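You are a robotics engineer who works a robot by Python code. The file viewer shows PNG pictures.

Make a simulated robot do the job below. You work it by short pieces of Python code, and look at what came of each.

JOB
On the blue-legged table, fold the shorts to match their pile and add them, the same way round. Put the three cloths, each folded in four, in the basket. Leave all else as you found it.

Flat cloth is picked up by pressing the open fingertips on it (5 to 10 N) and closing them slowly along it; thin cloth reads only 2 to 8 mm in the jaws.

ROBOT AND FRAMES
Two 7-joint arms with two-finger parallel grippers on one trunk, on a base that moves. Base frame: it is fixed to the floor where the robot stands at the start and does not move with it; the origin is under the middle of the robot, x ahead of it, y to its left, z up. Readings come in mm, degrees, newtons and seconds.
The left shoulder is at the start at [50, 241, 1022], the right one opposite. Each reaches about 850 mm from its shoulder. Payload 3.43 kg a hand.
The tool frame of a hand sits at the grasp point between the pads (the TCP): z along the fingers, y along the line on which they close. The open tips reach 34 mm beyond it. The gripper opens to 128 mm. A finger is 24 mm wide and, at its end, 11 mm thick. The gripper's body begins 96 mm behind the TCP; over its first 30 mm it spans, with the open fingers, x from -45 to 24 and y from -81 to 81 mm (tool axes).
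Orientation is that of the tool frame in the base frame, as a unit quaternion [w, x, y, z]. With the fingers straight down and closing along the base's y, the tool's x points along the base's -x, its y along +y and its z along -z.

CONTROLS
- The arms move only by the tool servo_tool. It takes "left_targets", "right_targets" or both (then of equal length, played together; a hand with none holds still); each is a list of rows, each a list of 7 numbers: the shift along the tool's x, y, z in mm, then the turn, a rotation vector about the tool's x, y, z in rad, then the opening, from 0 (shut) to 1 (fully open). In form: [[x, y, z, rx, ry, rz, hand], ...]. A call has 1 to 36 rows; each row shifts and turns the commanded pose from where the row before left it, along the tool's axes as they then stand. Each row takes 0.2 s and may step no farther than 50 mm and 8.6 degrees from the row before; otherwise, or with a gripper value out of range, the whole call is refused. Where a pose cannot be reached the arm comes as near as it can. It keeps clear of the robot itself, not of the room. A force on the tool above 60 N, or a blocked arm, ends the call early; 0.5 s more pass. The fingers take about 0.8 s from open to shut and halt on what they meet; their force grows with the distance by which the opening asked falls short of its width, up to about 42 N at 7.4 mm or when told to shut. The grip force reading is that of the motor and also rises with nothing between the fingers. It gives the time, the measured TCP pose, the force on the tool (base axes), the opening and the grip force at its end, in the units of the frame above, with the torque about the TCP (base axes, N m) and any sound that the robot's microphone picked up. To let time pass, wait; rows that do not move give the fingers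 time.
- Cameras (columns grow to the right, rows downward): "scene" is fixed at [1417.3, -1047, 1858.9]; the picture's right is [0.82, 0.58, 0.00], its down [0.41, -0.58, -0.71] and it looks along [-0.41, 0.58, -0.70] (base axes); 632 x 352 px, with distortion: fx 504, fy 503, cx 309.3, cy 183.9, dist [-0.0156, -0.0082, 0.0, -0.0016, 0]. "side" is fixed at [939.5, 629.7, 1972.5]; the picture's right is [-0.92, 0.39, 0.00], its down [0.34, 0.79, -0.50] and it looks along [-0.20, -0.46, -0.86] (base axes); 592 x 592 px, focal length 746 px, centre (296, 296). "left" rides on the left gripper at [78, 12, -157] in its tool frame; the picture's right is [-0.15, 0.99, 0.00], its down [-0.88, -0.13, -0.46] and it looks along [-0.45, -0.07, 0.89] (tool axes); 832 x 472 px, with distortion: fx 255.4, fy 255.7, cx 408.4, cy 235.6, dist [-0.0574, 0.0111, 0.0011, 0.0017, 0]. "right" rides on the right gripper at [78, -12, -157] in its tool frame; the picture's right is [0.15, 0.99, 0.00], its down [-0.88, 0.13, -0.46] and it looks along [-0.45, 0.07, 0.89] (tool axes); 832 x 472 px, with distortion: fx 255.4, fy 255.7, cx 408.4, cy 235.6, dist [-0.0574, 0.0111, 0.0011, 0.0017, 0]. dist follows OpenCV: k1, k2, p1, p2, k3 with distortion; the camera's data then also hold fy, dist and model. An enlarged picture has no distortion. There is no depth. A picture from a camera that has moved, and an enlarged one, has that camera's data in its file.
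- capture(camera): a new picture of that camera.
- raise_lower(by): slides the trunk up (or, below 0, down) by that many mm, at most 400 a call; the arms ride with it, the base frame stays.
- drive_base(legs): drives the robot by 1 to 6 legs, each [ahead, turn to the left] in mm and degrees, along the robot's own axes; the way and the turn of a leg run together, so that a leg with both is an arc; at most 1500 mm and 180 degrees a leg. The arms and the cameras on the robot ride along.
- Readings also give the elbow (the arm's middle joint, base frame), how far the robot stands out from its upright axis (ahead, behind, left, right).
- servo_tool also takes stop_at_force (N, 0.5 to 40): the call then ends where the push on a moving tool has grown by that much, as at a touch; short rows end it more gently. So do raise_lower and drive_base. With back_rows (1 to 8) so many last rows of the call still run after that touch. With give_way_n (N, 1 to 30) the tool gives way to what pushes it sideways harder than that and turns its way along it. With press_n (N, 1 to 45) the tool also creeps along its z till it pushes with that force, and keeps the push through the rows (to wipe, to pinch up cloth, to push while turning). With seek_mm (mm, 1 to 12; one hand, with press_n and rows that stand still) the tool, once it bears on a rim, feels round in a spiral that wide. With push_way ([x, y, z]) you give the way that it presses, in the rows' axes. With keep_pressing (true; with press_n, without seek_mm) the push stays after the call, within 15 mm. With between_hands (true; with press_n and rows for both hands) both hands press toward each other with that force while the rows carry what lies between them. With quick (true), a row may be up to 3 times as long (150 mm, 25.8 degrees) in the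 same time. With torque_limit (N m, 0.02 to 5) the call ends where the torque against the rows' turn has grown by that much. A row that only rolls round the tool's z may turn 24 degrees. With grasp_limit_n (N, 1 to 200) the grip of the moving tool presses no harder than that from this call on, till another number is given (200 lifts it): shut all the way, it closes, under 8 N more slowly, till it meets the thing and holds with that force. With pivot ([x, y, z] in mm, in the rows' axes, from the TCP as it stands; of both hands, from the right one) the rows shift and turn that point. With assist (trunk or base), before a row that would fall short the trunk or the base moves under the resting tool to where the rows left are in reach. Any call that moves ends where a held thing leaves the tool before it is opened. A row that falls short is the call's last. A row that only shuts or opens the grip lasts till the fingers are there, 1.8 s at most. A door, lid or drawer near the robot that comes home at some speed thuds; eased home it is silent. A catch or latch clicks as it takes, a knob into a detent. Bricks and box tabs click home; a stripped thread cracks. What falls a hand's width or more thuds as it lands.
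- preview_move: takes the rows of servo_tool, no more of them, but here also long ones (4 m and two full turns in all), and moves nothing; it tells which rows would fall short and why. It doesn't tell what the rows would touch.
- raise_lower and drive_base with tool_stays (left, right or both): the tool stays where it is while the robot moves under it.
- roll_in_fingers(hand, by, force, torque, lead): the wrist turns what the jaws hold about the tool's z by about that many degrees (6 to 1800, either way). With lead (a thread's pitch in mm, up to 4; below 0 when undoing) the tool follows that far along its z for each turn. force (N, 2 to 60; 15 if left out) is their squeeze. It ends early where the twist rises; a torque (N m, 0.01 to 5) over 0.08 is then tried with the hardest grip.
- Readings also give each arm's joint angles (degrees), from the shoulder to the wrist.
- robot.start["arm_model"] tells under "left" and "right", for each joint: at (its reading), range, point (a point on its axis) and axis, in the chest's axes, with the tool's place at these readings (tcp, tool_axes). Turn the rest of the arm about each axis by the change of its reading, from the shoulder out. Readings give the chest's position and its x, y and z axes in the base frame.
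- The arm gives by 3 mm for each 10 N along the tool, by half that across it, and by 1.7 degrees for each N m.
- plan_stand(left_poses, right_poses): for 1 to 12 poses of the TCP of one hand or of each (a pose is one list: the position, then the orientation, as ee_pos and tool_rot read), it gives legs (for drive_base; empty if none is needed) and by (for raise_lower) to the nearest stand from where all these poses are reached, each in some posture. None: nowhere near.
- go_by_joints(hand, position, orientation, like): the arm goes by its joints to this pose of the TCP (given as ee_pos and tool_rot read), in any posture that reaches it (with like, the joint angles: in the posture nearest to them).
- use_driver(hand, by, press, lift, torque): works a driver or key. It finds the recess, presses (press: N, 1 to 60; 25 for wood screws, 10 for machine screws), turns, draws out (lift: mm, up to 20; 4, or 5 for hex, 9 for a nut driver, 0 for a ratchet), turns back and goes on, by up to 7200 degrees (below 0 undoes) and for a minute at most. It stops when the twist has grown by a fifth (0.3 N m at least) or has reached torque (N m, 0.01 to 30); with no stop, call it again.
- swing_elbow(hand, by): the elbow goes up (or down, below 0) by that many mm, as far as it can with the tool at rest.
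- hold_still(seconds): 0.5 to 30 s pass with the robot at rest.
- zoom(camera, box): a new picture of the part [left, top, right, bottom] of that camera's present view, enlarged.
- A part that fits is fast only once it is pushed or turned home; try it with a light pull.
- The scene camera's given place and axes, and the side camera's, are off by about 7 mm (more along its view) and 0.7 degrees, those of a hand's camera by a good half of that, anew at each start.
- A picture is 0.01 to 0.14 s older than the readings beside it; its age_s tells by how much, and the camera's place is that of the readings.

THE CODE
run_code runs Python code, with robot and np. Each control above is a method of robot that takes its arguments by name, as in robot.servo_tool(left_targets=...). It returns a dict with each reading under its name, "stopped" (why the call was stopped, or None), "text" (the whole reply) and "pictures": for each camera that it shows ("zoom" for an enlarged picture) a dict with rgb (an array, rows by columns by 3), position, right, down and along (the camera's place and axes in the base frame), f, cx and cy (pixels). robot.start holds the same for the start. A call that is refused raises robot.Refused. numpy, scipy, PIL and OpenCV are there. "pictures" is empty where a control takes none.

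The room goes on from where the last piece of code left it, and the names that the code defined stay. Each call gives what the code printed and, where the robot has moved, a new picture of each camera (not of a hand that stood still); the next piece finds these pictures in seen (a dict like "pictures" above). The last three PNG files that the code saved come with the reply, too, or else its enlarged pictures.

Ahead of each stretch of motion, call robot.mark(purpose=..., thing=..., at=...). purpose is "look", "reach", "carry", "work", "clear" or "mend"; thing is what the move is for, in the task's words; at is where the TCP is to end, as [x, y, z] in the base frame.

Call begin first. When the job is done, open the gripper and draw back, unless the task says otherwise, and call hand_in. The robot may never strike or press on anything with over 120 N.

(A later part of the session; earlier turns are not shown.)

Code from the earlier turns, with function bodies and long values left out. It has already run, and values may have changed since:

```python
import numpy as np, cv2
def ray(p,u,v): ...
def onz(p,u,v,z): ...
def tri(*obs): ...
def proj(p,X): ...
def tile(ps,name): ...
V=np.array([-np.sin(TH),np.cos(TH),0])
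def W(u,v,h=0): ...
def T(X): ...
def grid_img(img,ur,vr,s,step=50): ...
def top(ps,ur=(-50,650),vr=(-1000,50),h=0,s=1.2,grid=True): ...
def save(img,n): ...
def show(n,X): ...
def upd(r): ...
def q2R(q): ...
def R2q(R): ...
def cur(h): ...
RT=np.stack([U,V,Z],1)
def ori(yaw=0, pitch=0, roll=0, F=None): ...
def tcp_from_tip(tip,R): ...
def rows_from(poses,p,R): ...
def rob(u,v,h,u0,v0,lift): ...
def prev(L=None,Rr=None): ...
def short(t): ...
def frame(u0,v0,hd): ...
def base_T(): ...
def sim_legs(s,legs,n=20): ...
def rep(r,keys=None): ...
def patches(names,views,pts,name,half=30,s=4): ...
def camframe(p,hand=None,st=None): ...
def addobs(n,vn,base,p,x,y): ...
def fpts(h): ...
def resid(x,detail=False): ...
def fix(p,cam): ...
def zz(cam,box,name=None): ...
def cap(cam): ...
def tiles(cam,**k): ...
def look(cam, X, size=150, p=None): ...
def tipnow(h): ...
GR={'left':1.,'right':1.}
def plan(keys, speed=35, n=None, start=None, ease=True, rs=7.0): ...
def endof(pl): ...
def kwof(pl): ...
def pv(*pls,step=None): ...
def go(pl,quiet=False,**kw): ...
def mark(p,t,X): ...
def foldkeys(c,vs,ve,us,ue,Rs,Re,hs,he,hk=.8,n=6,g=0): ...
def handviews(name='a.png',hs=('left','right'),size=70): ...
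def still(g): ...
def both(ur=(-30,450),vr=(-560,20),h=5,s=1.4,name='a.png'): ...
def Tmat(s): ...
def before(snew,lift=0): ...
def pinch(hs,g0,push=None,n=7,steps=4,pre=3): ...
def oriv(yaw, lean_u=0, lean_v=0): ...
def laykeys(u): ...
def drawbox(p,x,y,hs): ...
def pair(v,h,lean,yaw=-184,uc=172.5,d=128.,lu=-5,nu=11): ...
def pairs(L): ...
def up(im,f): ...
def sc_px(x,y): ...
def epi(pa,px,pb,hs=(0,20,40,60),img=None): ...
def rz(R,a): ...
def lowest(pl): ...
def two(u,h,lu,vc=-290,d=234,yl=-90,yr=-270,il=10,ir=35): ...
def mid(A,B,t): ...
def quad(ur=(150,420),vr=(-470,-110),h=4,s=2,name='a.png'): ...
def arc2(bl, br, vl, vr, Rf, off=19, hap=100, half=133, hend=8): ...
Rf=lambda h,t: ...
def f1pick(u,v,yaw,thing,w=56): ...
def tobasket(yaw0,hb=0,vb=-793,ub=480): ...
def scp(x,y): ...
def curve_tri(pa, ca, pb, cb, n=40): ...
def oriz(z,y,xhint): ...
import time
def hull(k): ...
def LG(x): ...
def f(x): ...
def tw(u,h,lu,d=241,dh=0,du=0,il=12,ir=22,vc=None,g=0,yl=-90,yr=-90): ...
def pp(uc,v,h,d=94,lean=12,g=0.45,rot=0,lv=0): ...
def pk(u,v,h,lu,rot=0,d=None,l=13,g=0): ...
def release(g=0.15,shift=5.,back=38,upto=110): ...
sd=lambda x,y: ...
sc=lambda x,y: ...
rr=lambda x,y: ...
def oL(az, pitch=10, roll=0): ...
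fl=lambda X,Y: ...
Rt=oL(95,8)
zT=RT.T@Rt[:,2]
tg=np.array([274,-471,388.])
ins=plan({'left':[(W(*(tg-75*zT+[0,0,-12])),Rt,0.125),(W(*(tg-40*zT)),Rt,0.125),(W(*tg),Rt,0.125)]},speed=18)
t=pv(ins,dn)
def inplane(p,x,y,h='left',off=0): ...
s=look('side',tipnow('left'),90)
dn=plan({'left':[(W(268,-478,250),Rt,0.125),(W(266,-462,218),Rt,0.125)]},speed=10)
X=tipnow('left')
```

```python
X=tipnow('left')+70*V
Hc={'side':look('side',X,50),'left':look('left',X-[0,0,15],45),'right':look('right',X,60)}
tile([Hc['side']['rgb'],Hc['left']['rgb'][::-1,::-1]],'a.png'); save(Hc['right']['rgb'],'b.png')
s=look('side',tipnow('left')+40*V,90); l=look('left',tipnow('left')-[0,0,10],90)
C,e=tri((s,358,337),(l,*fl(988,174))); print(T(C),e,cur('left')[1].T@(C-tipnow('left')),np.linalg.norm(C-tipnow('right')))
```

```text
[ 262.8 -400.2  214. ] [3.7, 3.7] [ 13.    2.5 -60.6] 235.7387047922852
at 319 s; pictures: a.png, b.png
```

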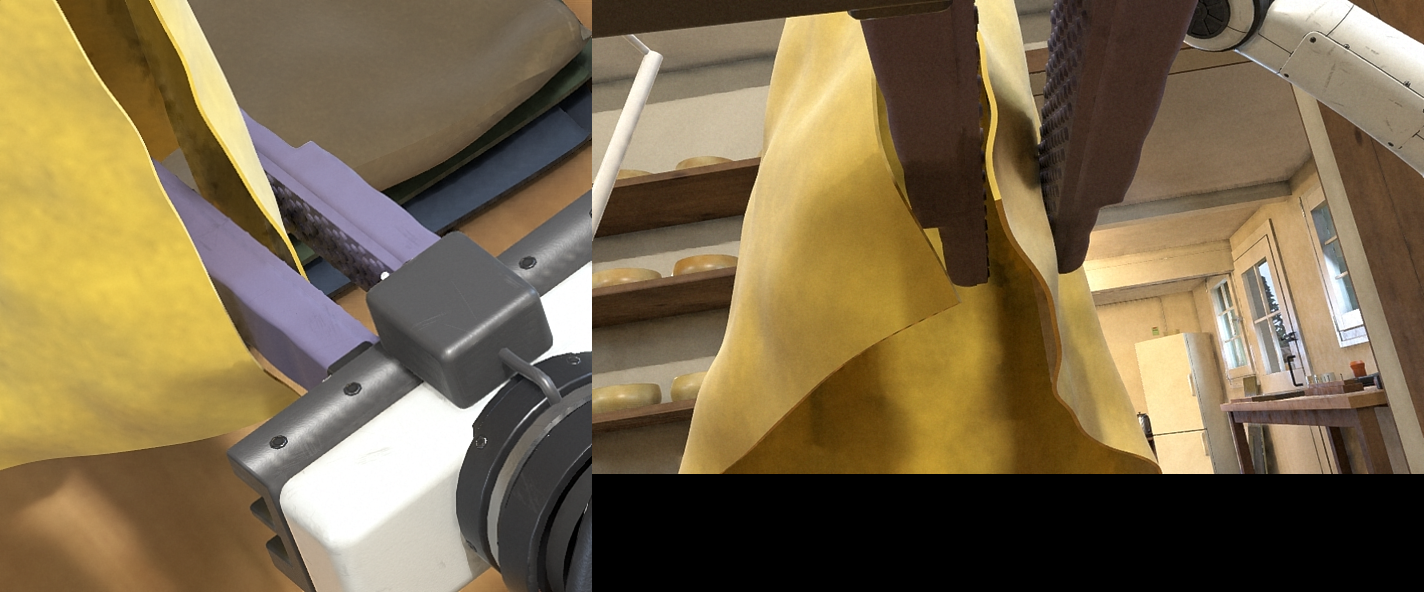

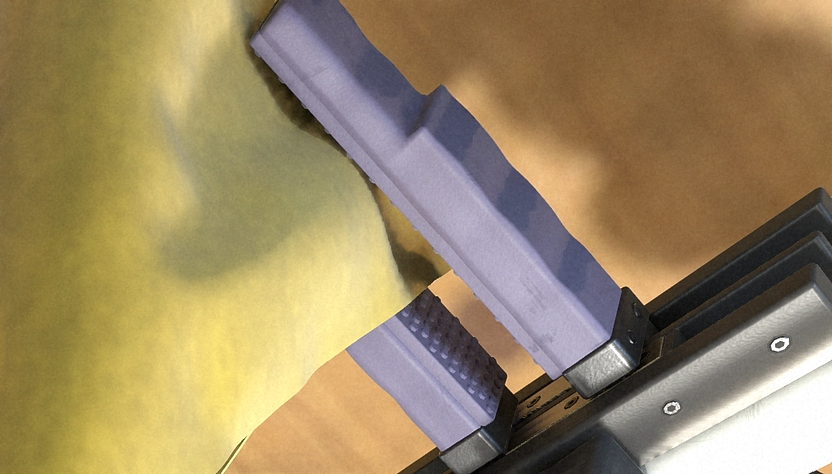

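```python
c=fl(997,199)
for off in(0,2,4,6): print(off,inplane(Hc['left'],*c,off=off))
curve_tri(Hc['left'],[c,fl(990,170),fl(995,110)],Hc['right'],[(330,360),(400,312),(452,271),(520,220)])
curve_tri(Hc['left'],[c,fl(990,170),fl(995,110)],Hc['side'],[(200,115),(250,190),(290,240),(305,275),(330,335)])
for px in [fl(1010,230),fl(1035,270),fl(1050,310)]: print([inplane(Hc['left'],*px,off=o) for o in(0,-6)])
```

```text
0 (array([ 268.9, -497.2,  244.1]), array([-30.6,  -0. ,  31.3]), 200)
2 (array([ 268. , -464. ,  233.5]), array([-15.4,   2. ,   0. ]), 208)
4 (array([ 267. , -430.9,  222.9]), array([ -0.2,   4. , -31.2]), 220)
6 (array([ 266.1, -397.7,  212.3]), array([ 15.1,   6. , -62.5]), 238)
(426, 274) [ 265.3 -370.   203.4] [0.1, 0.1]
(433, 303) [ 265.9 -372.9  209.7] [0.0, 0.0]
(428, 363) [ 263.5 -379.6  223.8] [0.0, 0.0]
(426, 274) [ 264.5 -383.2  207.9] [1.3, 1.3]
(433, 303) [ 265.3 -379.9  212.5] [0.8, 0.8]
(428, 363) [ 263.6 -386.5  227. ] [0.0, 0.0]
[(array([ 265.3, -457.4,  221.2]), array([-2.3, -0. , -5.1]), 220), (array([ 266.6, -539.9,  243.4]), array([-35.9,  -6. ,  73.3]), 213)]
[(array([ 260.7, -404.1,  197.6]), array([ 28.7,  -0. , -54.6]), 251), (array([ 259.9, -464.2,  209.7]), array([ 8.2, -6. ,  2.8]), 232)]
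[(array([ 259.3, -388.9,  186.8]), array([ 41.6,  -0. , -68.1]), 265), (array([ 258. , -442.5,  194.3]), array([ 26.6,  -6. , -16.5]), 249)]
at 319 s; pictures: none, as the robot has not moved
```

```python
dn=plan({'left':[(W(264.5,-440,208),Rt,0.11),(W(264,-420,201),Rt,0.095)]},speed=9)
r=go(dn)
X=tipnow('left')+20*V
Hc={'side':look('side',X,50),'left':look('left',X,45),'right':look('right',X,60)}
tile([Hc['side']['rgb'],Hc['left']['rgb'][::-1,::-1]],'a.png'); save(Hc['right']['rgb'],'b.png')
```

```text
t=320.7 stopped=None
 left: tipT=[ 264.3 -419.7  201. ] w=12.2 gf=0.1 F=[-1.8, -0.6, -1.3] q=[60.1, 63.6, -53.5, 108.4, 148.4, -49.4, -65.8] el=[  3.9  20.2 175.5]
 right: tipT=[ 295.1 -461.1  439.2] w=1.8 gf=41.8 F=[1.1, 0.7, -2.0] q=[135.6, 3.8, -70.2, 65.6, -89.7, 103.8, -145.5] el=[  74.4 -734.8  467.5]
  ["left joints allow a turn about the tool's z of: [130.0, -250.0]"]
at 321 s; pictures: scene, left, side, a.png, b.png
```

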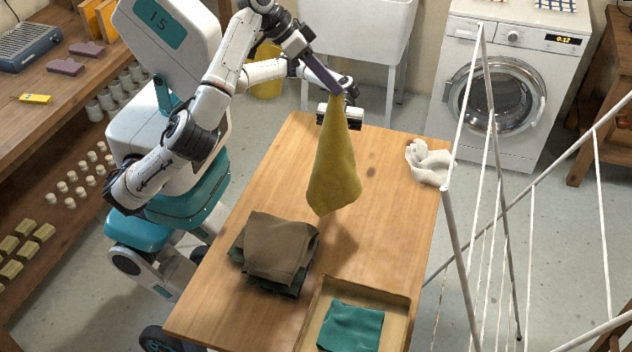

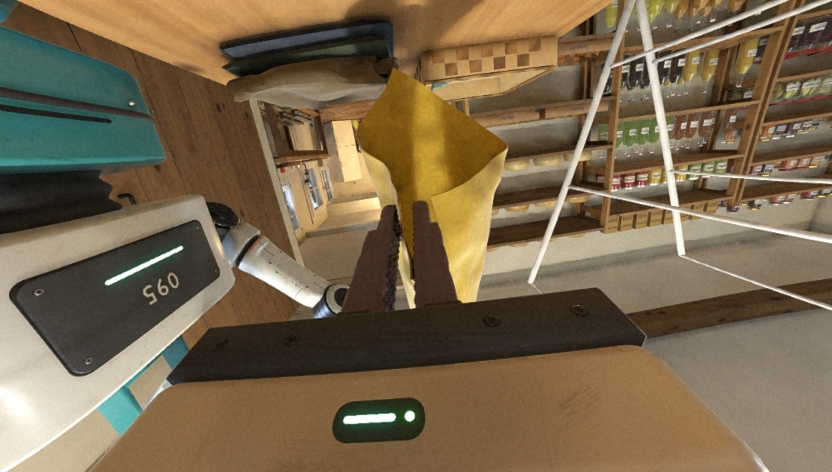

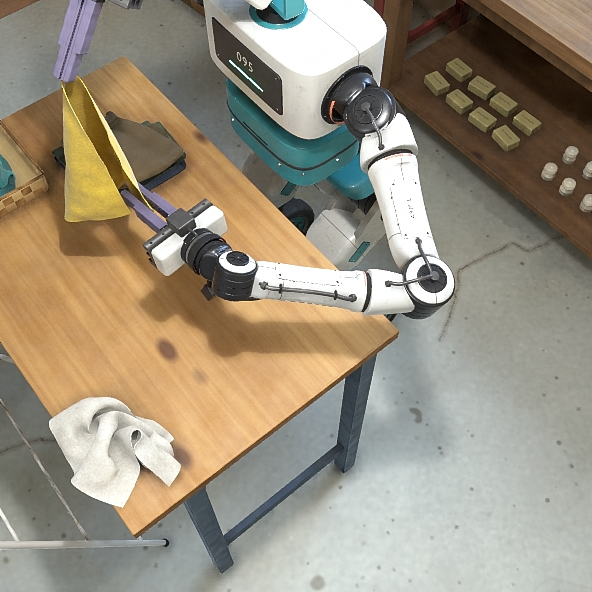

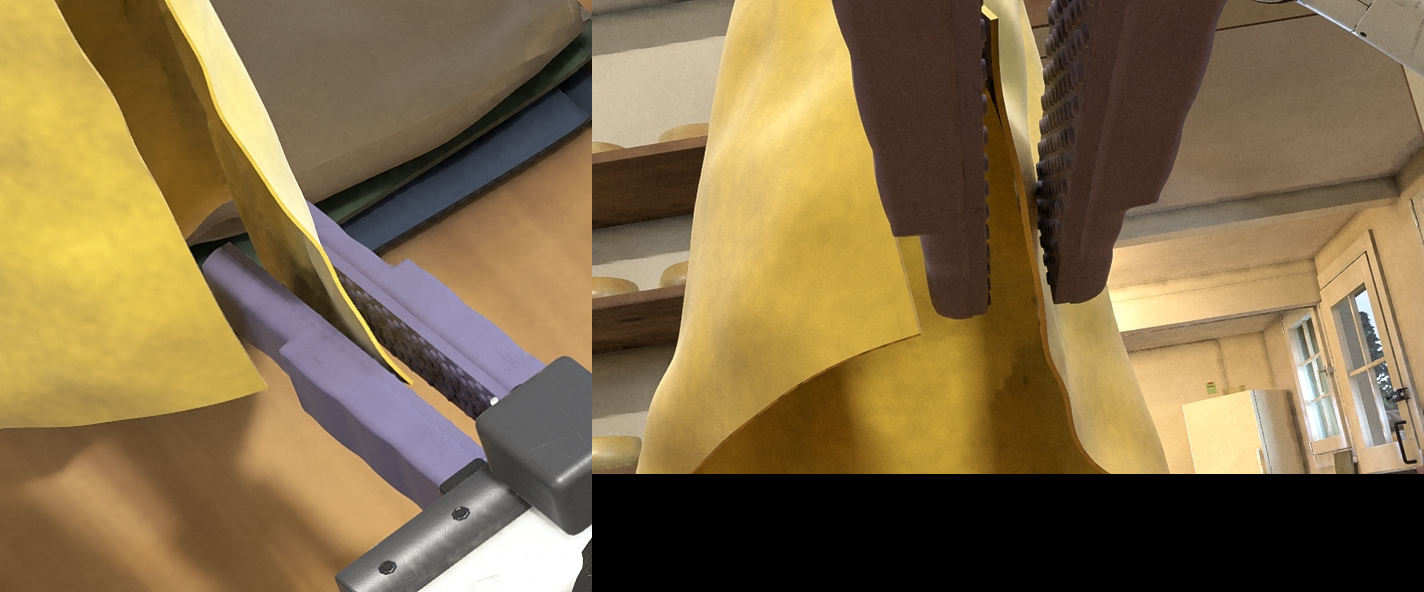

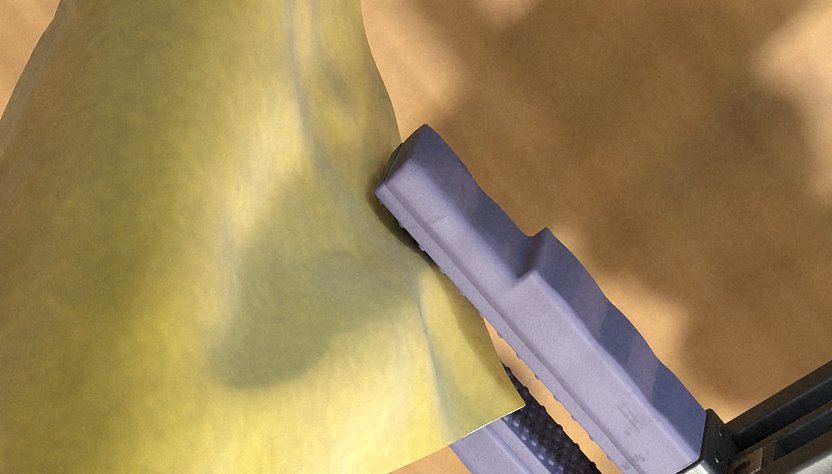

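```python
C,e=tri((Hc['side'],411,384),(Hc['left'],*fl(996,18)),(Hc['right'],525,405)); print(T(C),e,cur('left')[1].T@(C-tipnow('left')),np.linalg.norm(C-tipnow('right')))
curve_tri(Hc['right'],[(505,365),(485,320)],Hc['left'],[fl(996,18),fl(998,90),fl(1012,170),fl(1035,270),fl(1048,350)])
curve_tri(Hc['right'],[(490,422),(450,443)],Hc['side'],[(411,384),(375,340),(345,295),(315,240),(265,180)])
```

```text
[ 260.8 -344.3  216.7] [0.6, 0.9, 0.5] [ -5.1   2.8 -76.9] 253.68589470792097
(505, 365) [ 261.3 -355.7  209.9] [0.0, 0.0]
(485, 320) [ 261.1 -367.4  201.9] [0.0, 0.0]
(490, 422) [ 264.5 -354.7  231.6] [0.0, 0.0]
(450, 443) [ 266.  -368.1  252.9] [0.0, 0.0]
at 321 s; pictures: none, as the robot has not moved
```

```python
Rt2=oL(95,18)
dn=plan({'left':[(W(261,-392,207),mid(Rt,Rt2,.5),0.095),(W(259.5,-366,212),Rt2,0.095)]},speed=11)
r=go(dn)
X=tipnow('left')+10*V
Hc={'side':look('side',X,50),'left':look('left',X,45),'right':look('right',X,60)}
tile([Hc['side']['rgb'],Hc['left']['rgb'][::-1,::-1]],'a.png'); save(Hc['right']['rgb'],'b.png')
```

```text
t=323.1 stopped=None
 left: tipT=[ 260.  -366.1  212.3] w=12.2 gf=0.0 F=[-1.1, 1.1, -0.9] q=[67.8, 68.6, -52.6, 105.4, 143.6, -61.8, -57.0] el=[-11.4  32.  204.5]
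 right: tipT=[ 295.1 -461.1  439.2] w=1.8 gf=42.1 F=[1.2, 0.7, -2.0] q=[135.6, 3.8, -70.1, 65.6, -89.7, 103.8, -145.5] el=[  74.4 -734.8  467.5]
  ["left joints allow a turn about the tool's z of: [130.0, -240.0]"]
at 323 s; pictures: scene, left, side, a.png, b.png
```

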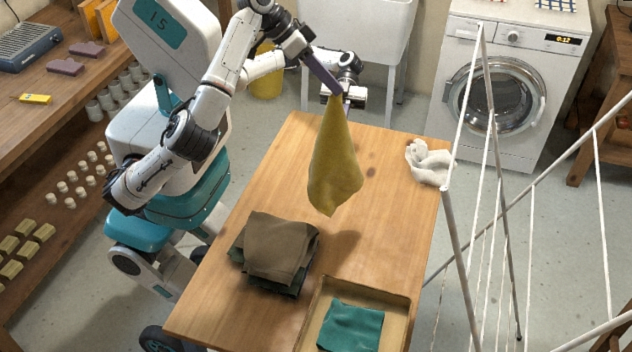

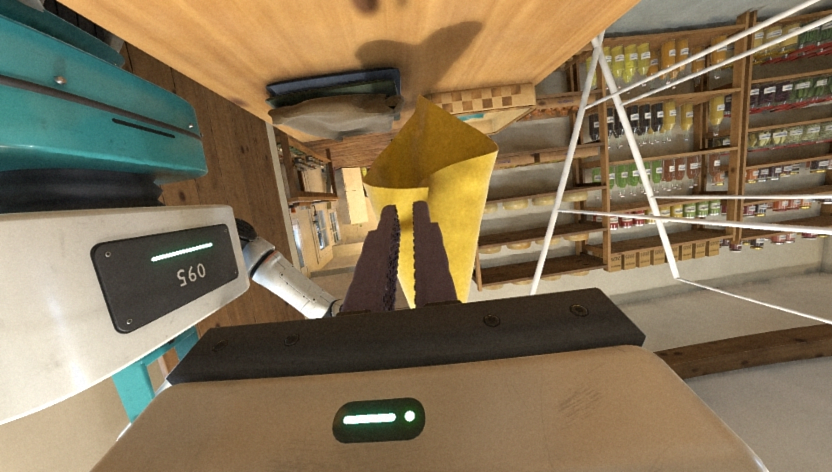

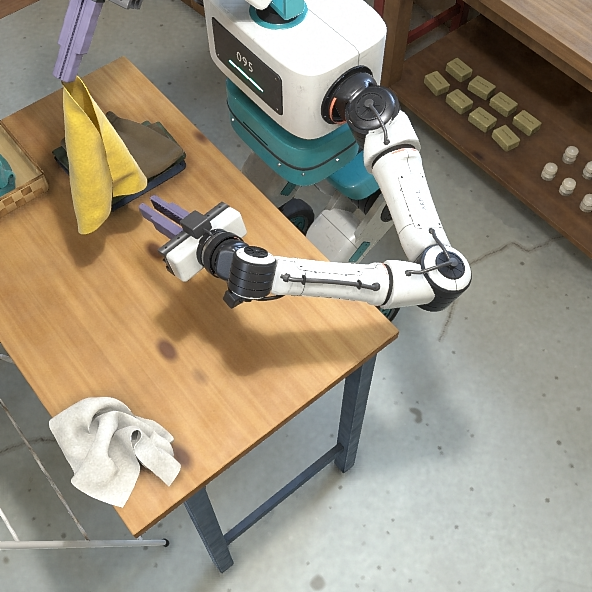

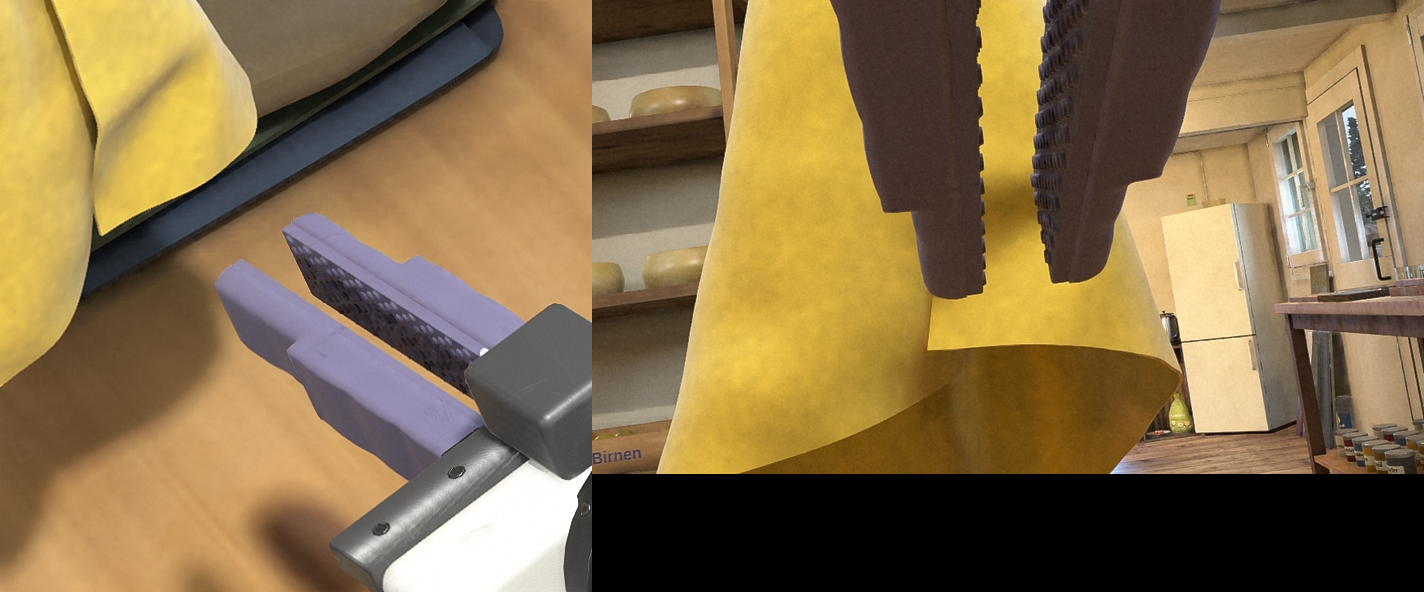

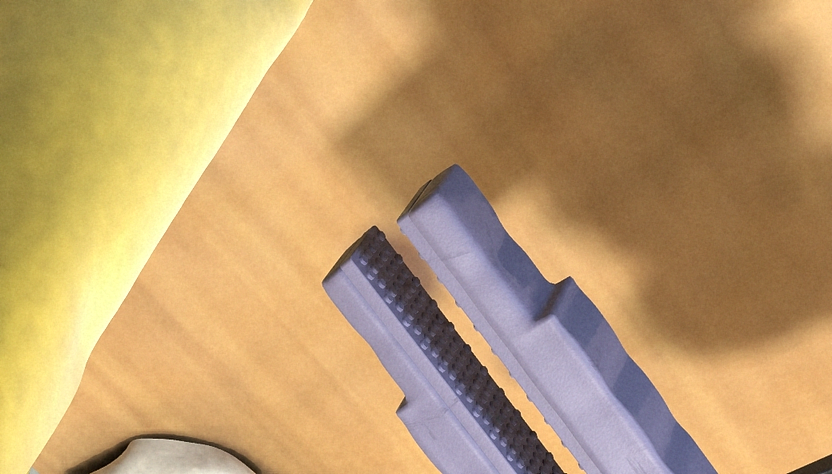

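```python
for i in range(3): 
    time.sleep(1); _=cap('left')
X=W(285,-420,200)
Hc={'side':look('side',X,80),'left':look('left',X,70),'right':look('right',X,80),'scene':look('scene',X,90)}
tile([Hc['side']['rgb'],Hc['left']['rgb'][::-1,::-1]],'a.png'); tile([Hc['right']['rgb'],Hc['scene']['rgb']],'b.png')
```

```text
at 328 s; pictures: a.png, b.png
```

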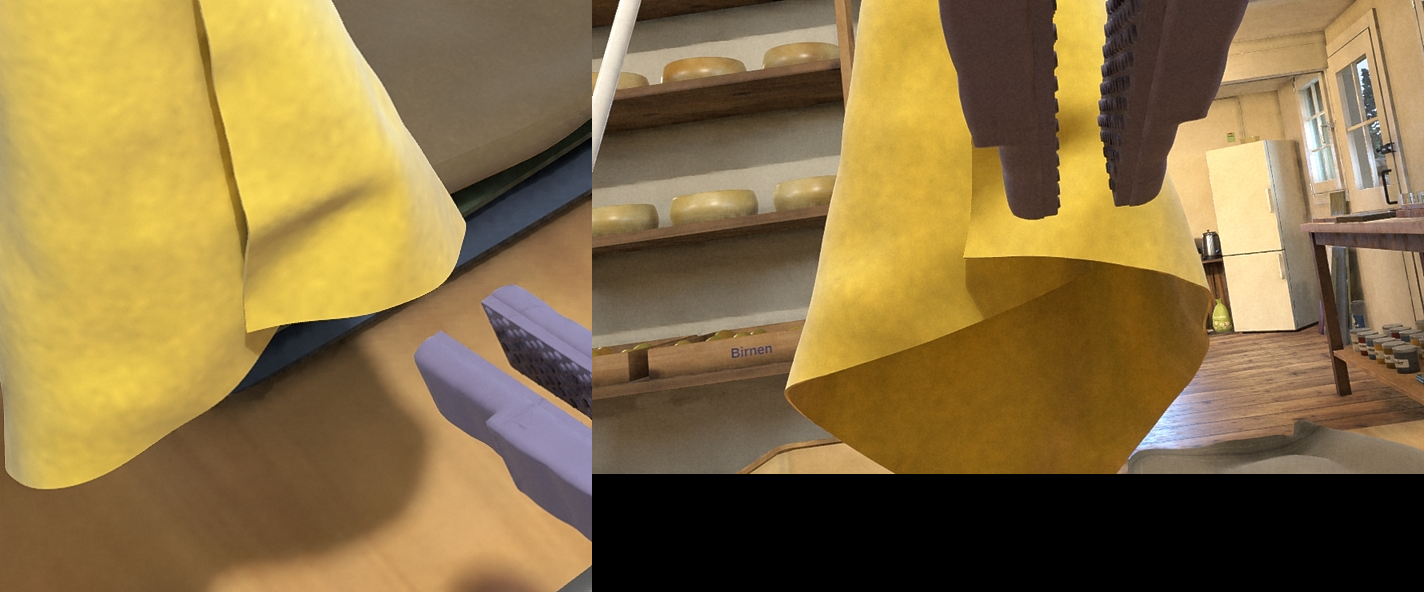

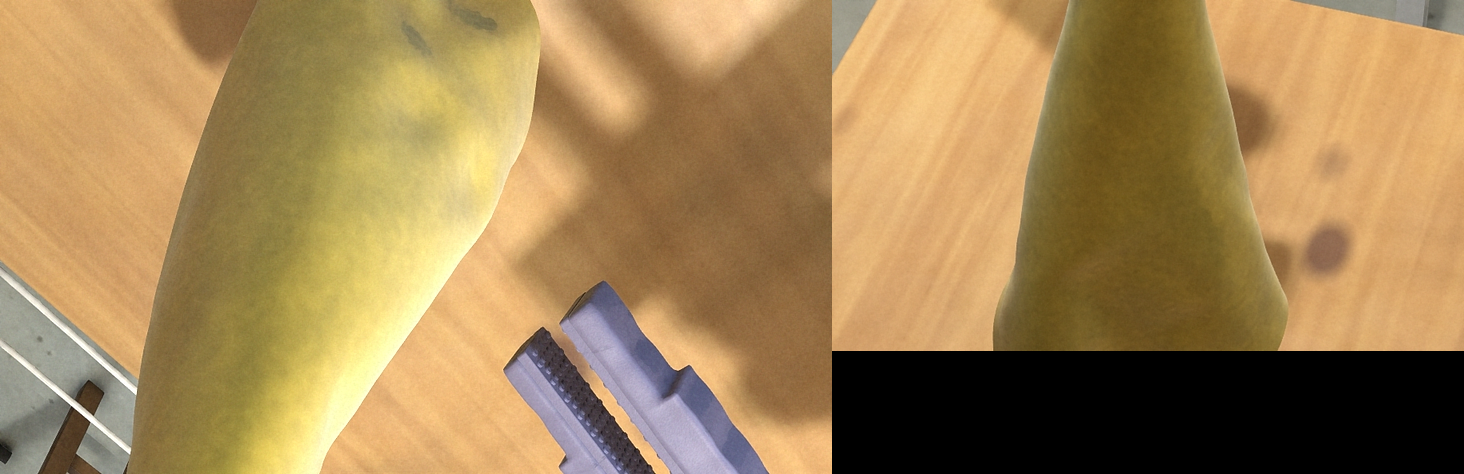

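```python
C,e=tri((Hc['side'],247,333),(Hc['left'],*fl(964,257))); print(T(C),e,np.linalg.norm(C-tipnow('right')))
bl=[fl(964,257),fl(1020,256),fl(1080,258),fl(1140,266),fl(1185,277),fl(1208,290)]
print('bottom'); curve_tri(Hc['side'],[(280,325),(330,319),(380,311),(430,290),(455,265)],Hc['left'],bl)
print('top'); curve_tri(Hc['side'],[(244,285),(247,235),(236,180),(222,120)],Hc['left'],[fl(964,257),fl(971,225),fl(972,150),fl(975,60),fl(980,0)])
print('inner rim'); curve_tri(Hc['side'],[(275,333),(255,365),(215,405),(150,448),(70,487)],Hc['left'],[fl(1100,272),fl(1040,297),fl(980,322),fl(900,352),fl(840,370),fl(788,387)])
```

```text
[ 300.1 -424.3  193.9] [0.8, 0.8] 248.15734226452523
bottom
(280, 325) [ 292.3 -420.7  193.5] [0.1, 0.1]
(330, 319) [ 280.  -414.7  192.1] [0.0, 0.0]
(380, 311) [ 267.1 -409.9  190. ] [0.0, 0.0]
(430, 290) [ 251.1 -410.2  186. ] [0.0, 0.0]
(455, 265) [ 239.5 -416.4  181.7] [0.0, 0.0]
top
(244, 285) [ 296.  -427.8  207.5] [0.0, 0.0]
(247, 235) [ 292.  -423.2  230.6] [0.0, 0.0]
(236, 180) [ 289.3 -425.   250.2] [0.0, 0.0]
(222, 120) [ 286.4 -429.1  268.8] [0.0, 0.0]
inner rim
(275, 333) [ 290.2 -433.4  175.5] [0.1, 0.1]
(255, 365) [ 300.  -429.2  173.2] [0.1, 0.1]
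(215, 405) [ 315.6 -427.   170. ] [0.0, 0.0]
(150, 448) [ 336.9 -428.7  166.2] [0.0, 0.0]
(70, 487) [ 360.4 -434.9  161.8] [0.0, 0.0]
at 328 s; pictures: none, as the robot has not moved
```

```python
Xa=W(290,-455,340)
HA={c:look(c,Xa,110) for c in('side','left','right')}
tile([HA['side']['rgb'],HA['left']['rgb'][::-1,::-1]],'a.png'); save(HA['right']['rgb'],'b.png')
```

```text
at 328 s; pictures: a.png, b.png
```

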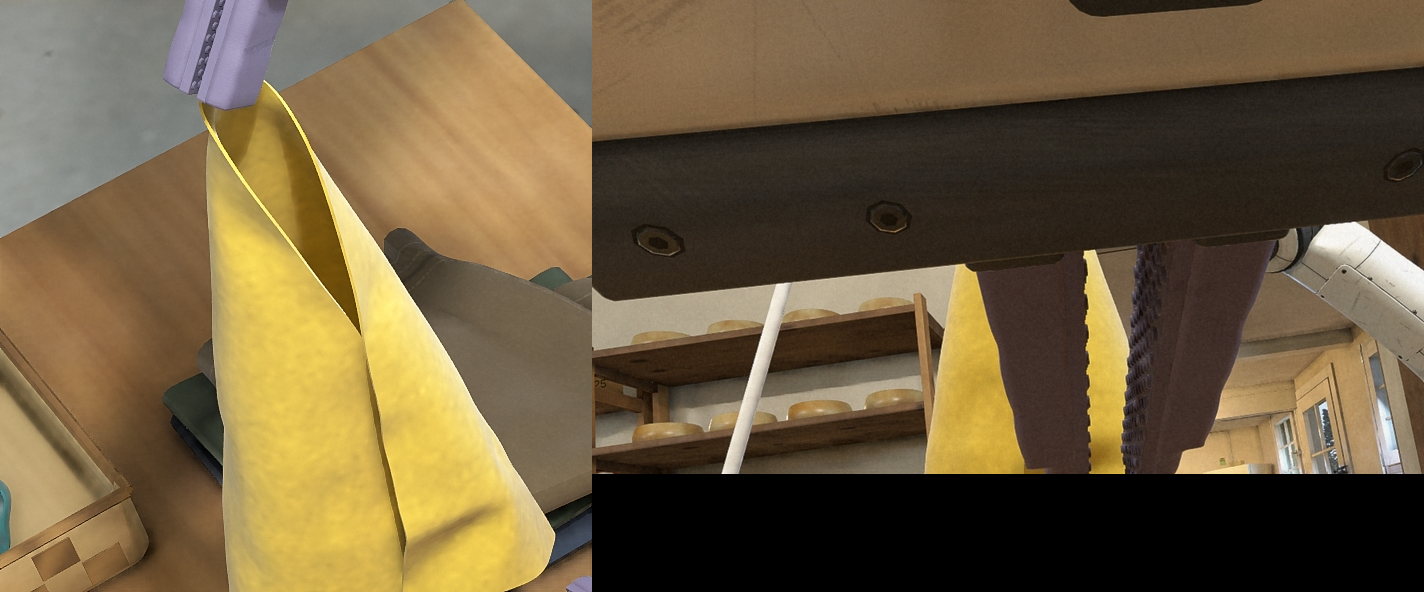

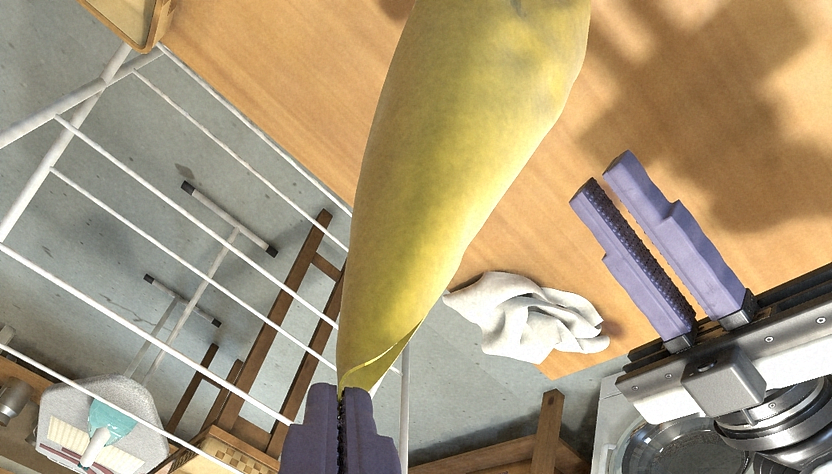

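```python
curve_tri(HA['side'],[(295,118),(312,150),(330,195),(345,250)],HA['right'],[(342,392),(346,378),(365,362),(395,343),(420,322),(440,292)])
zT=RT.T@Rt[:,2]
tg=np.array([272,-468,386.])
mv=plan({'left':[(W(262,-385,300),mid(Rt2,Rt,.6),0.105),(W(*(tg-50*zT)),Rt,0.105)]},speed=30)
t=pv(mv); print(t)
mark('mend','yellow cloth',tcp_from_tip(W(*tg),Rt))
r=go(mv)
Xa=W(285,-455,380)
HA={c:look(c,Xa,70) for c in('side','left')}
tile([HA['side']['rgb'],HA['left']['rgb'][::-1,::-1]],'a.png')
```

```text
(295, 118) [ 268.3 -459.2  413.4] [0.0, 0.0]
(312, 150) [ 267.8 -454.   401.8] [0.0, 0.0]
(330, 195) [ 268.4 -448.7  384.4] [0.0, 0.0]
(345, 250) [ 273.7 -441.3  366.7] [1.8, 1.8]
[[9] rows->9] every row is in reach
t=329.8 stopped=None
 left: tipT=[ 267.5 -419.   393.3] w=12.2 gf=0.1 F=[-0.8, 1.5, -1.2] q=[87.9, 54.5, -50.2, 96.3, 143.2, -60.9, -37.5] el=[ 58.3  -7.4 246.5]
 right: tipT=[ 295.  -461.   439.2] w=1.8 gf=42.1 F=[0.7, 1.0, -2.1] q=[135.6, 3.8, -70.1, 65.6, -89.7, 103.8, -145.5] el=[  74.4 -734.8  467.5]
  ["left joints allow a turn about the tool's z of: [150.0, -220.0]"]
at 330 s; pictures: scene, left, side, a.png
```

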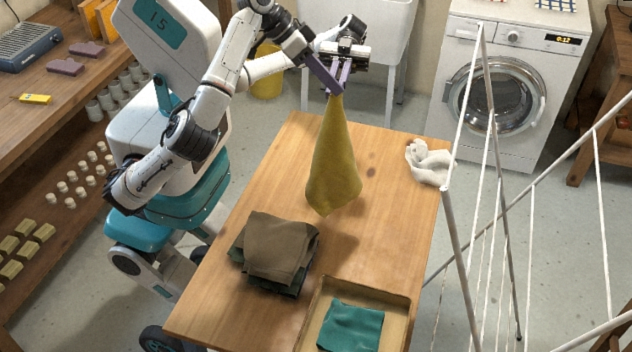

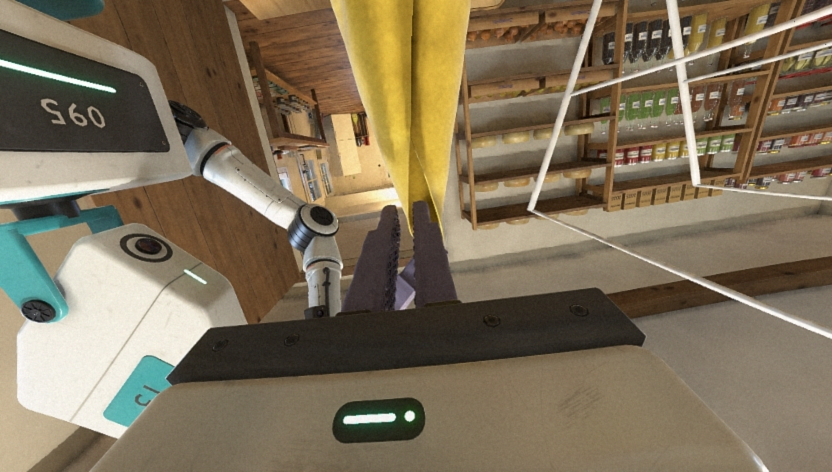

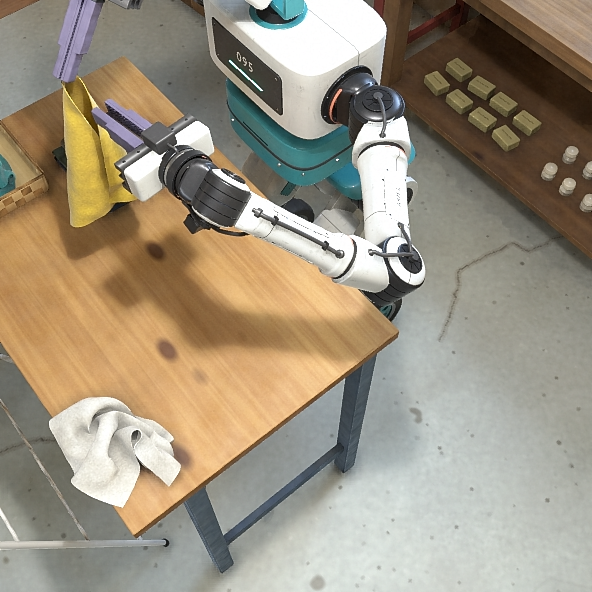

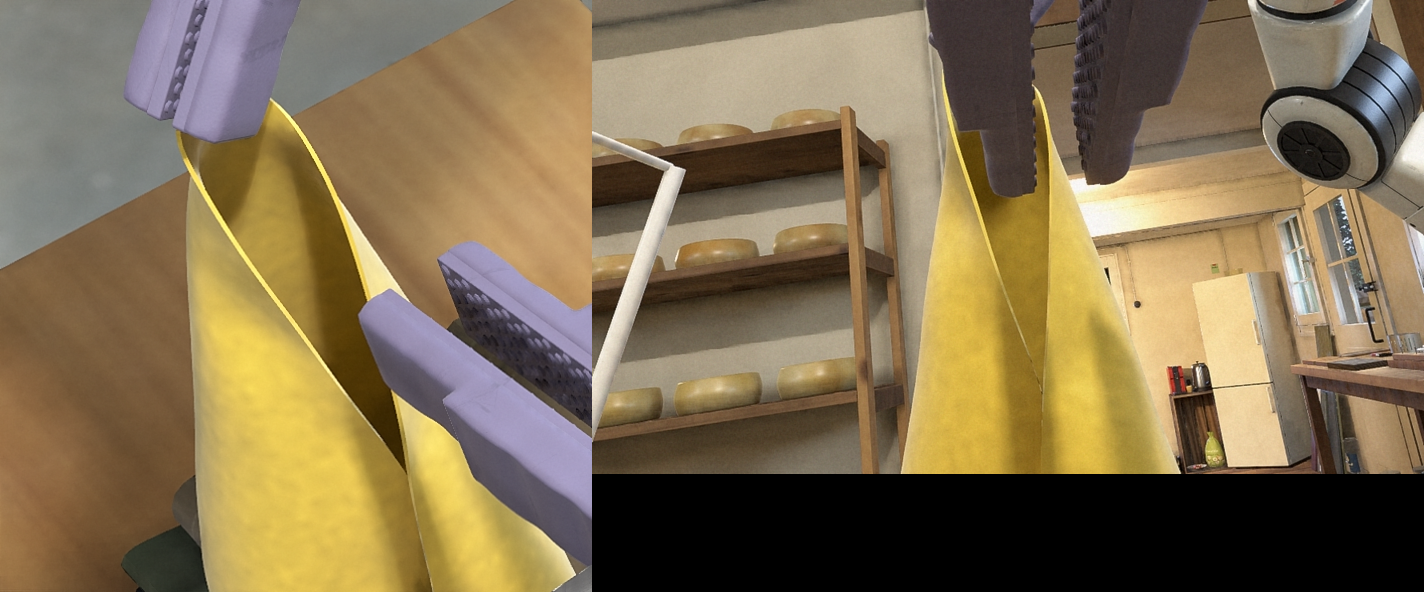

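```python
dn=plan({'left':[(W(*(tg-22*zT)),Rt,0.095),(W(*tg),Rt,0.095),(W(271.5,-472,360),Rt,0.095),(W(270,-470,285),Rt,0.095)]},speed=12)
GR['left']=0.095
r=go(dn)
X=tipnow('left')+20*V
Hc={'side':look('side',X,70),'left':look('left',X-[0,0,25],75),'right':look('right',X,70)}
tile([Hc['side']['rgb'],Hc['left']['rgb'][::-1,::-1]],'a.png'); save(Hc['right']['rgb'],'b.png')
```

```text
t=333.1 stopped=None
 left: tipT=[ 270.1 -470.3  284.8] w=12.2 gf=0.1 F=[-0.8, 0.9, -0.6] q=[73.8, 54.7, -54.0, 107.7, 138.5, -46.9, -45.7] el=[ 54.2  -7.2 199.5]
 right: tipT=[ 295.1 -461.3  439.2] w=1.8 gf=42.0 F=[0.0, 1.4, -2.3] q=[135.5, 3.9, -70.2, 65.8, -89.7, 103.8, -145.4] el=[  75.  -736.1  468.5]
  ["left joints allow a turn about the tool's z of: [140.0, -230.0]"]
at 333 s; pictures: scene, left, side, a.png, b.png
```

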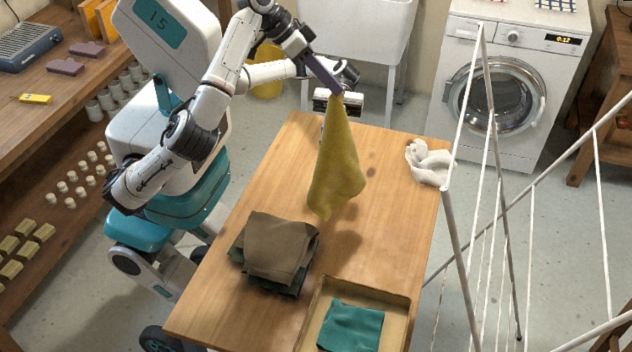

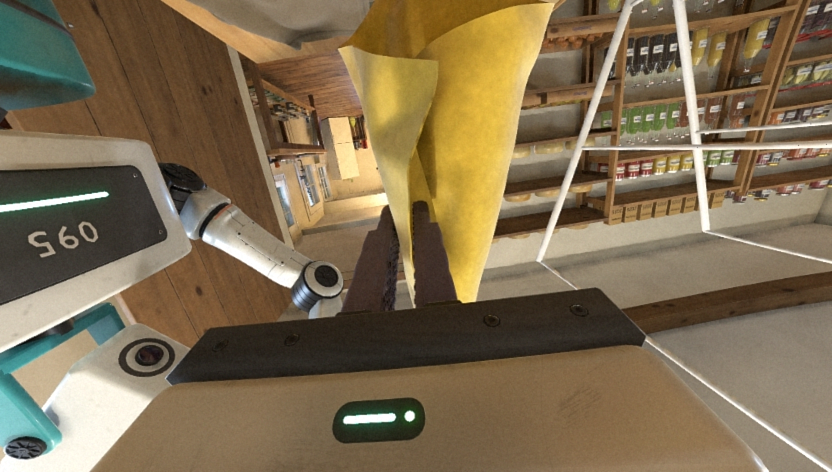

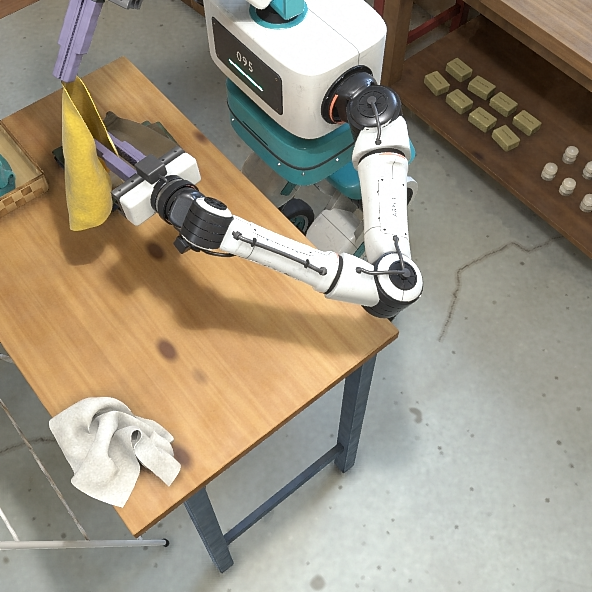

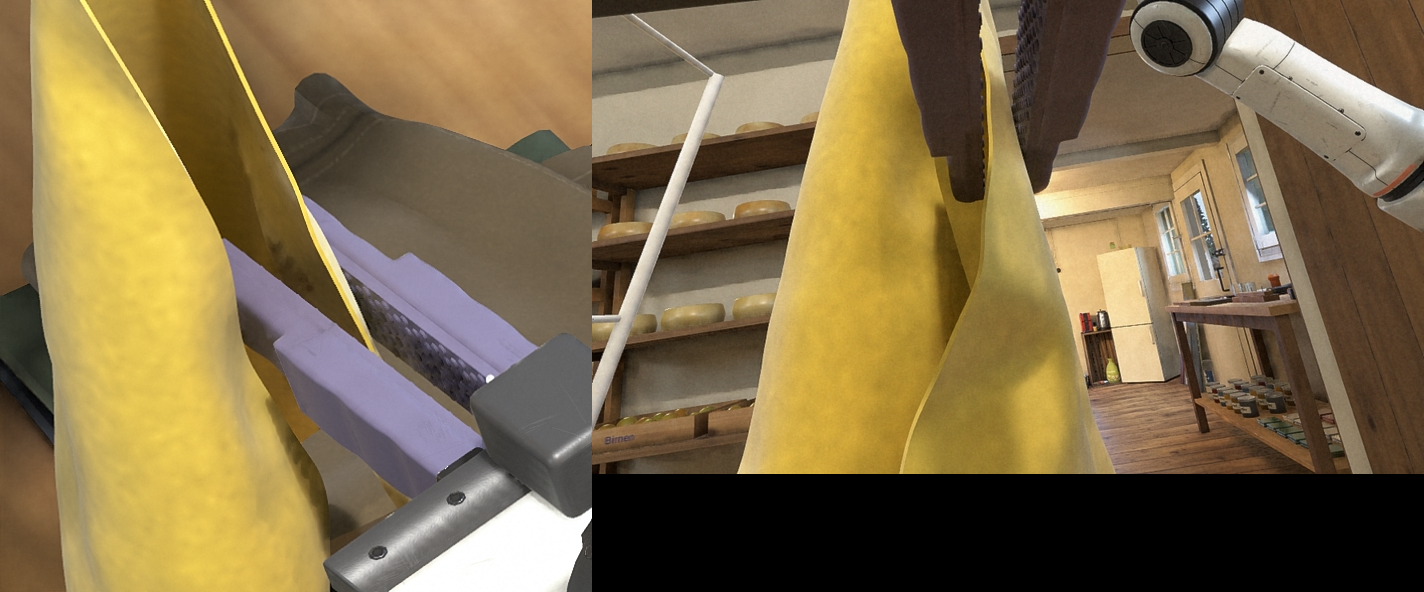

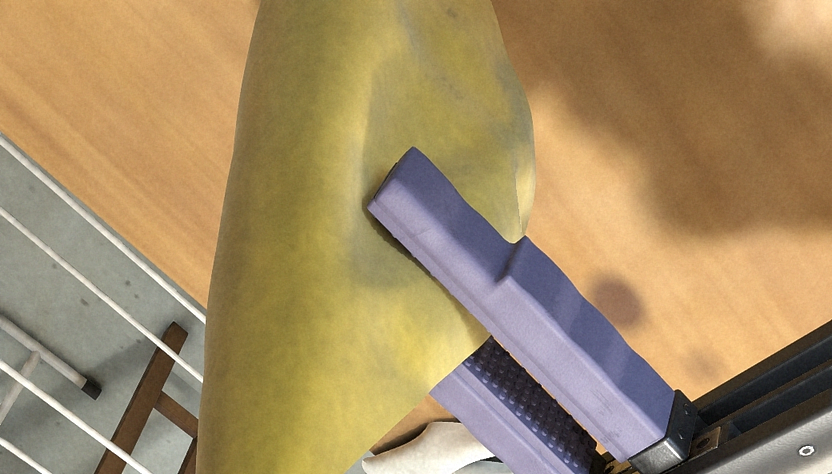

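```python
for px in[(330,262),(370,345)]: print(inplane(Hc['side'],*px,off=2))
dn=plan({'left':[(W(268,-447,277),Rt,0.095),(W(266,-428,248),Rt,0.095)]},speed=9)
r=go(dn)
X=tipnow('left')+20*V
Hc={'side':look('side',X,70),'left':look('left',X-[0,0,15],65),'right':look('right',X,70)}
tile([Hc['side']['rgb'],Hc['left']['rgb'][::-1,::-1]],'a.png'); save(Hc['right']['rgb'],'b.png')
```

```text
(array([ 267.8, -423.3,  320.3]), array([-28.7,   2. , -51.4]), 128)
(array([ 267.1, -415.2,  295.2]), array([ -2.7,   2. , -56. ]), 154)
t=337.0 stopped=None
 left: tipT=[ 265.4 -428.   248.5] w=12.2 gf=0.0 F=[-0.5, 1.5, -1.8] q=[65.3, 61.4, -50.7, 108.5, 144.6, -50.2, -55.9] el=[ 18.7  13.8 185.5]
 right: tipT=[ 295.1 -461.1  439.3] w=1.8 gf=42.1 F=[0.1, 1.4, -2.2] q=[135.5, 3.9, -70.2, 65.7, -89.7, 103.8, -145.4] el=[  75.  -736.1  468.5]
  ["left joints allow a turn about the tool's z of: [140.0, -240.0]"]
at 337 s; pictures: scene, left, side, a.png, b.png
```

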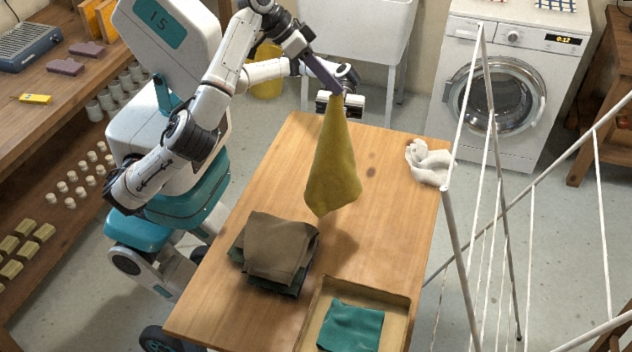

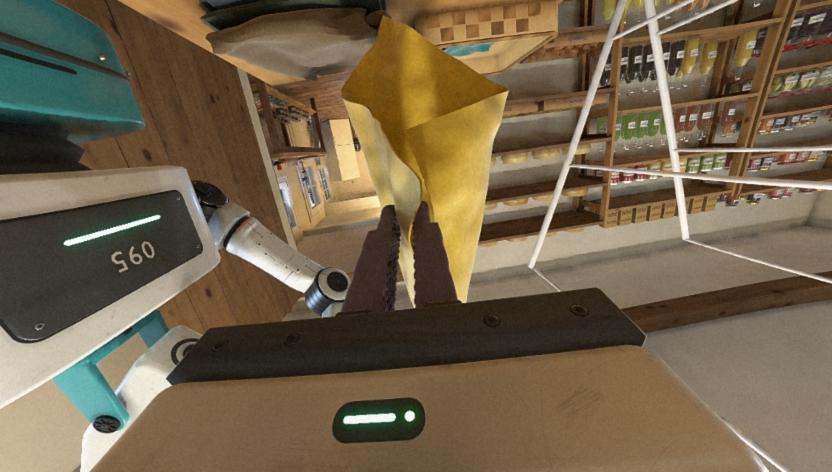

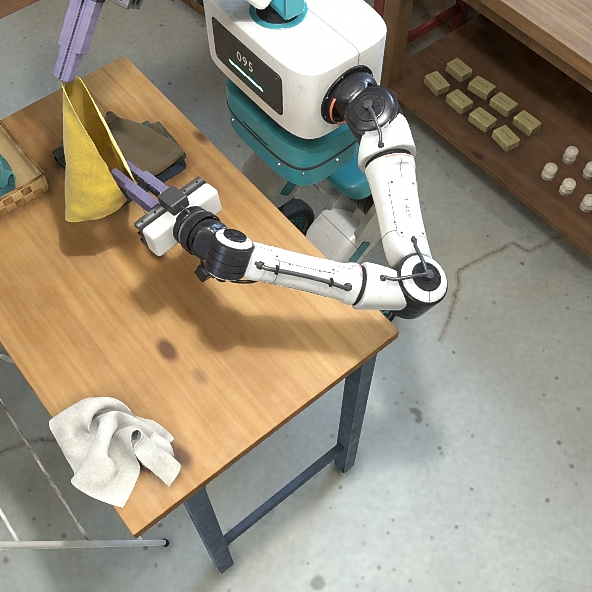

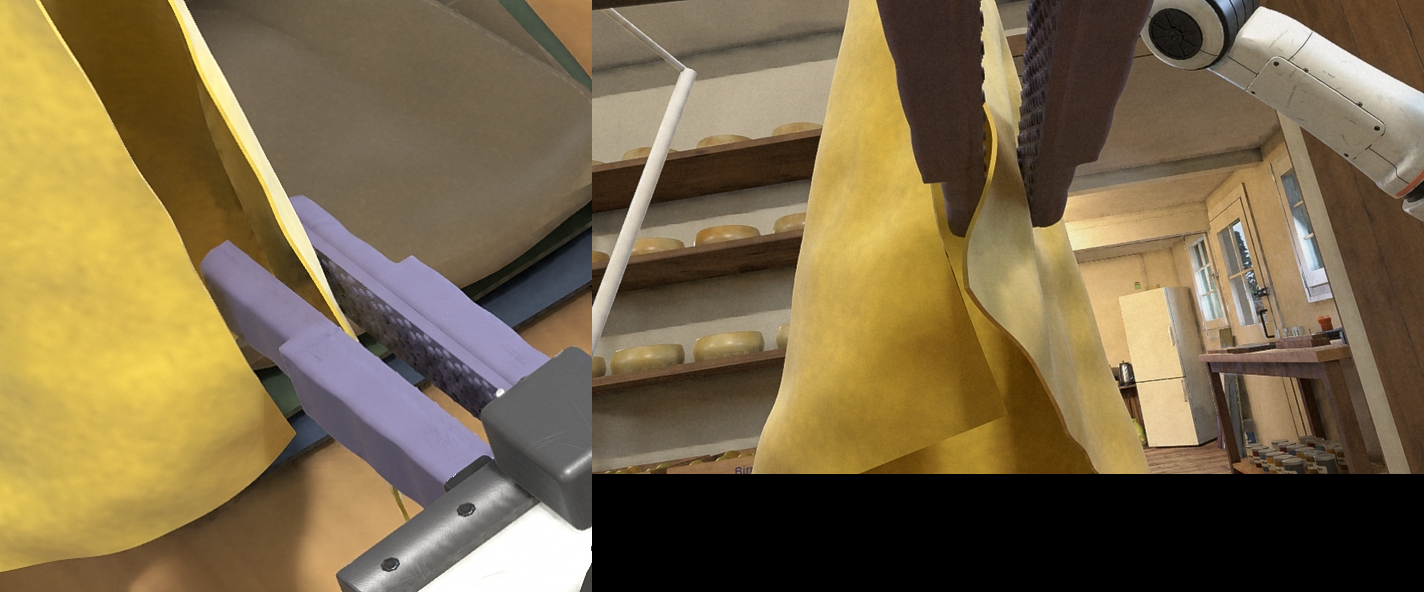

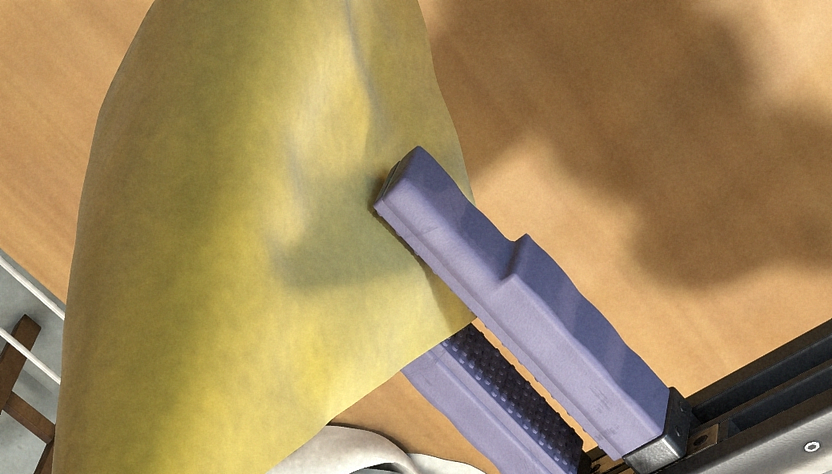

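```python
for px in[(320,275),(352,332)]: print(inplane(Hc['side'],*px,off=2))
C,e=tri((Hc['side'],408,518),(Hc['left'],*fl(967,288))); print(T(C),e,cur('left')[1].T@(C-tipnow('left')),np.linalg.norm(C-tipnow('right')))
curve_tri(Hc['side'],[(392,488),(408,518)],Hc['left'],[fl(995,140),fl(980,190),fl(966,240),fl(967,288),fl(985,315),fl(1020,350)])
```

```text
(array([ 264.1, -391.3,  272.9]), array([-19.1,   2. , -39.6]), 183)
(array([ 263.3, -382.7,  257. ]), array([ -2.2,   2. , -46.1]), 201)
[ 273.3 -354.6  213. ] [0.3, 0.3] [ 45.2  14.4 -66.8] 251.09653371305598
(392, 488) [ 269.4 -370.8  206.1] [0.0, 0.0]
(408, 518) [ 273.3 -354.6  212.9] [0.3, 0.3]
at 337 s; pictures: none, as the robot has not moved
```

```python
dn=plan({'left':[(W(265,-416,219),Rt,0.095)]},speed=8)
r=go(dn)
X=tipnow('left')+20*V
Hc={'side':look('side',X,70),'left':look('left',X-[0,0,5],55),'right':look('right',X,70)}
tile([Hc['side']['rgb'],Hc['left']['rgb'][::-1,::-1]],'a.png'); save(Hc['right']['rgb'],'b.png')
```

```text
t=338.9 stopped=None
 left: tipT=[ 265.2 -415.8  218.9] w=12.2 gf=0.2 F=[0.1, 0.6, -1.7] q=[59.7, 62.7, -49.3, 107.8, 146.2, -51.7, -61.8] el=[  7.5  18.1 174.5]
 right: tipT=[ 295.1 -461.1  439.2] w=1.8 gf=41.6 F=[0.1, 1.4, -2.1] q=[135.5, 3.9, -70.2, 65.8, -89.7, 103.8, -145.4] el=[  75.  -736.1  468.5]
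  ["left joints allow a turn about the tool's z of: [130.0, -240.0]"]
at 339 s; pictures: scene, left, side, a.png, b.png
```

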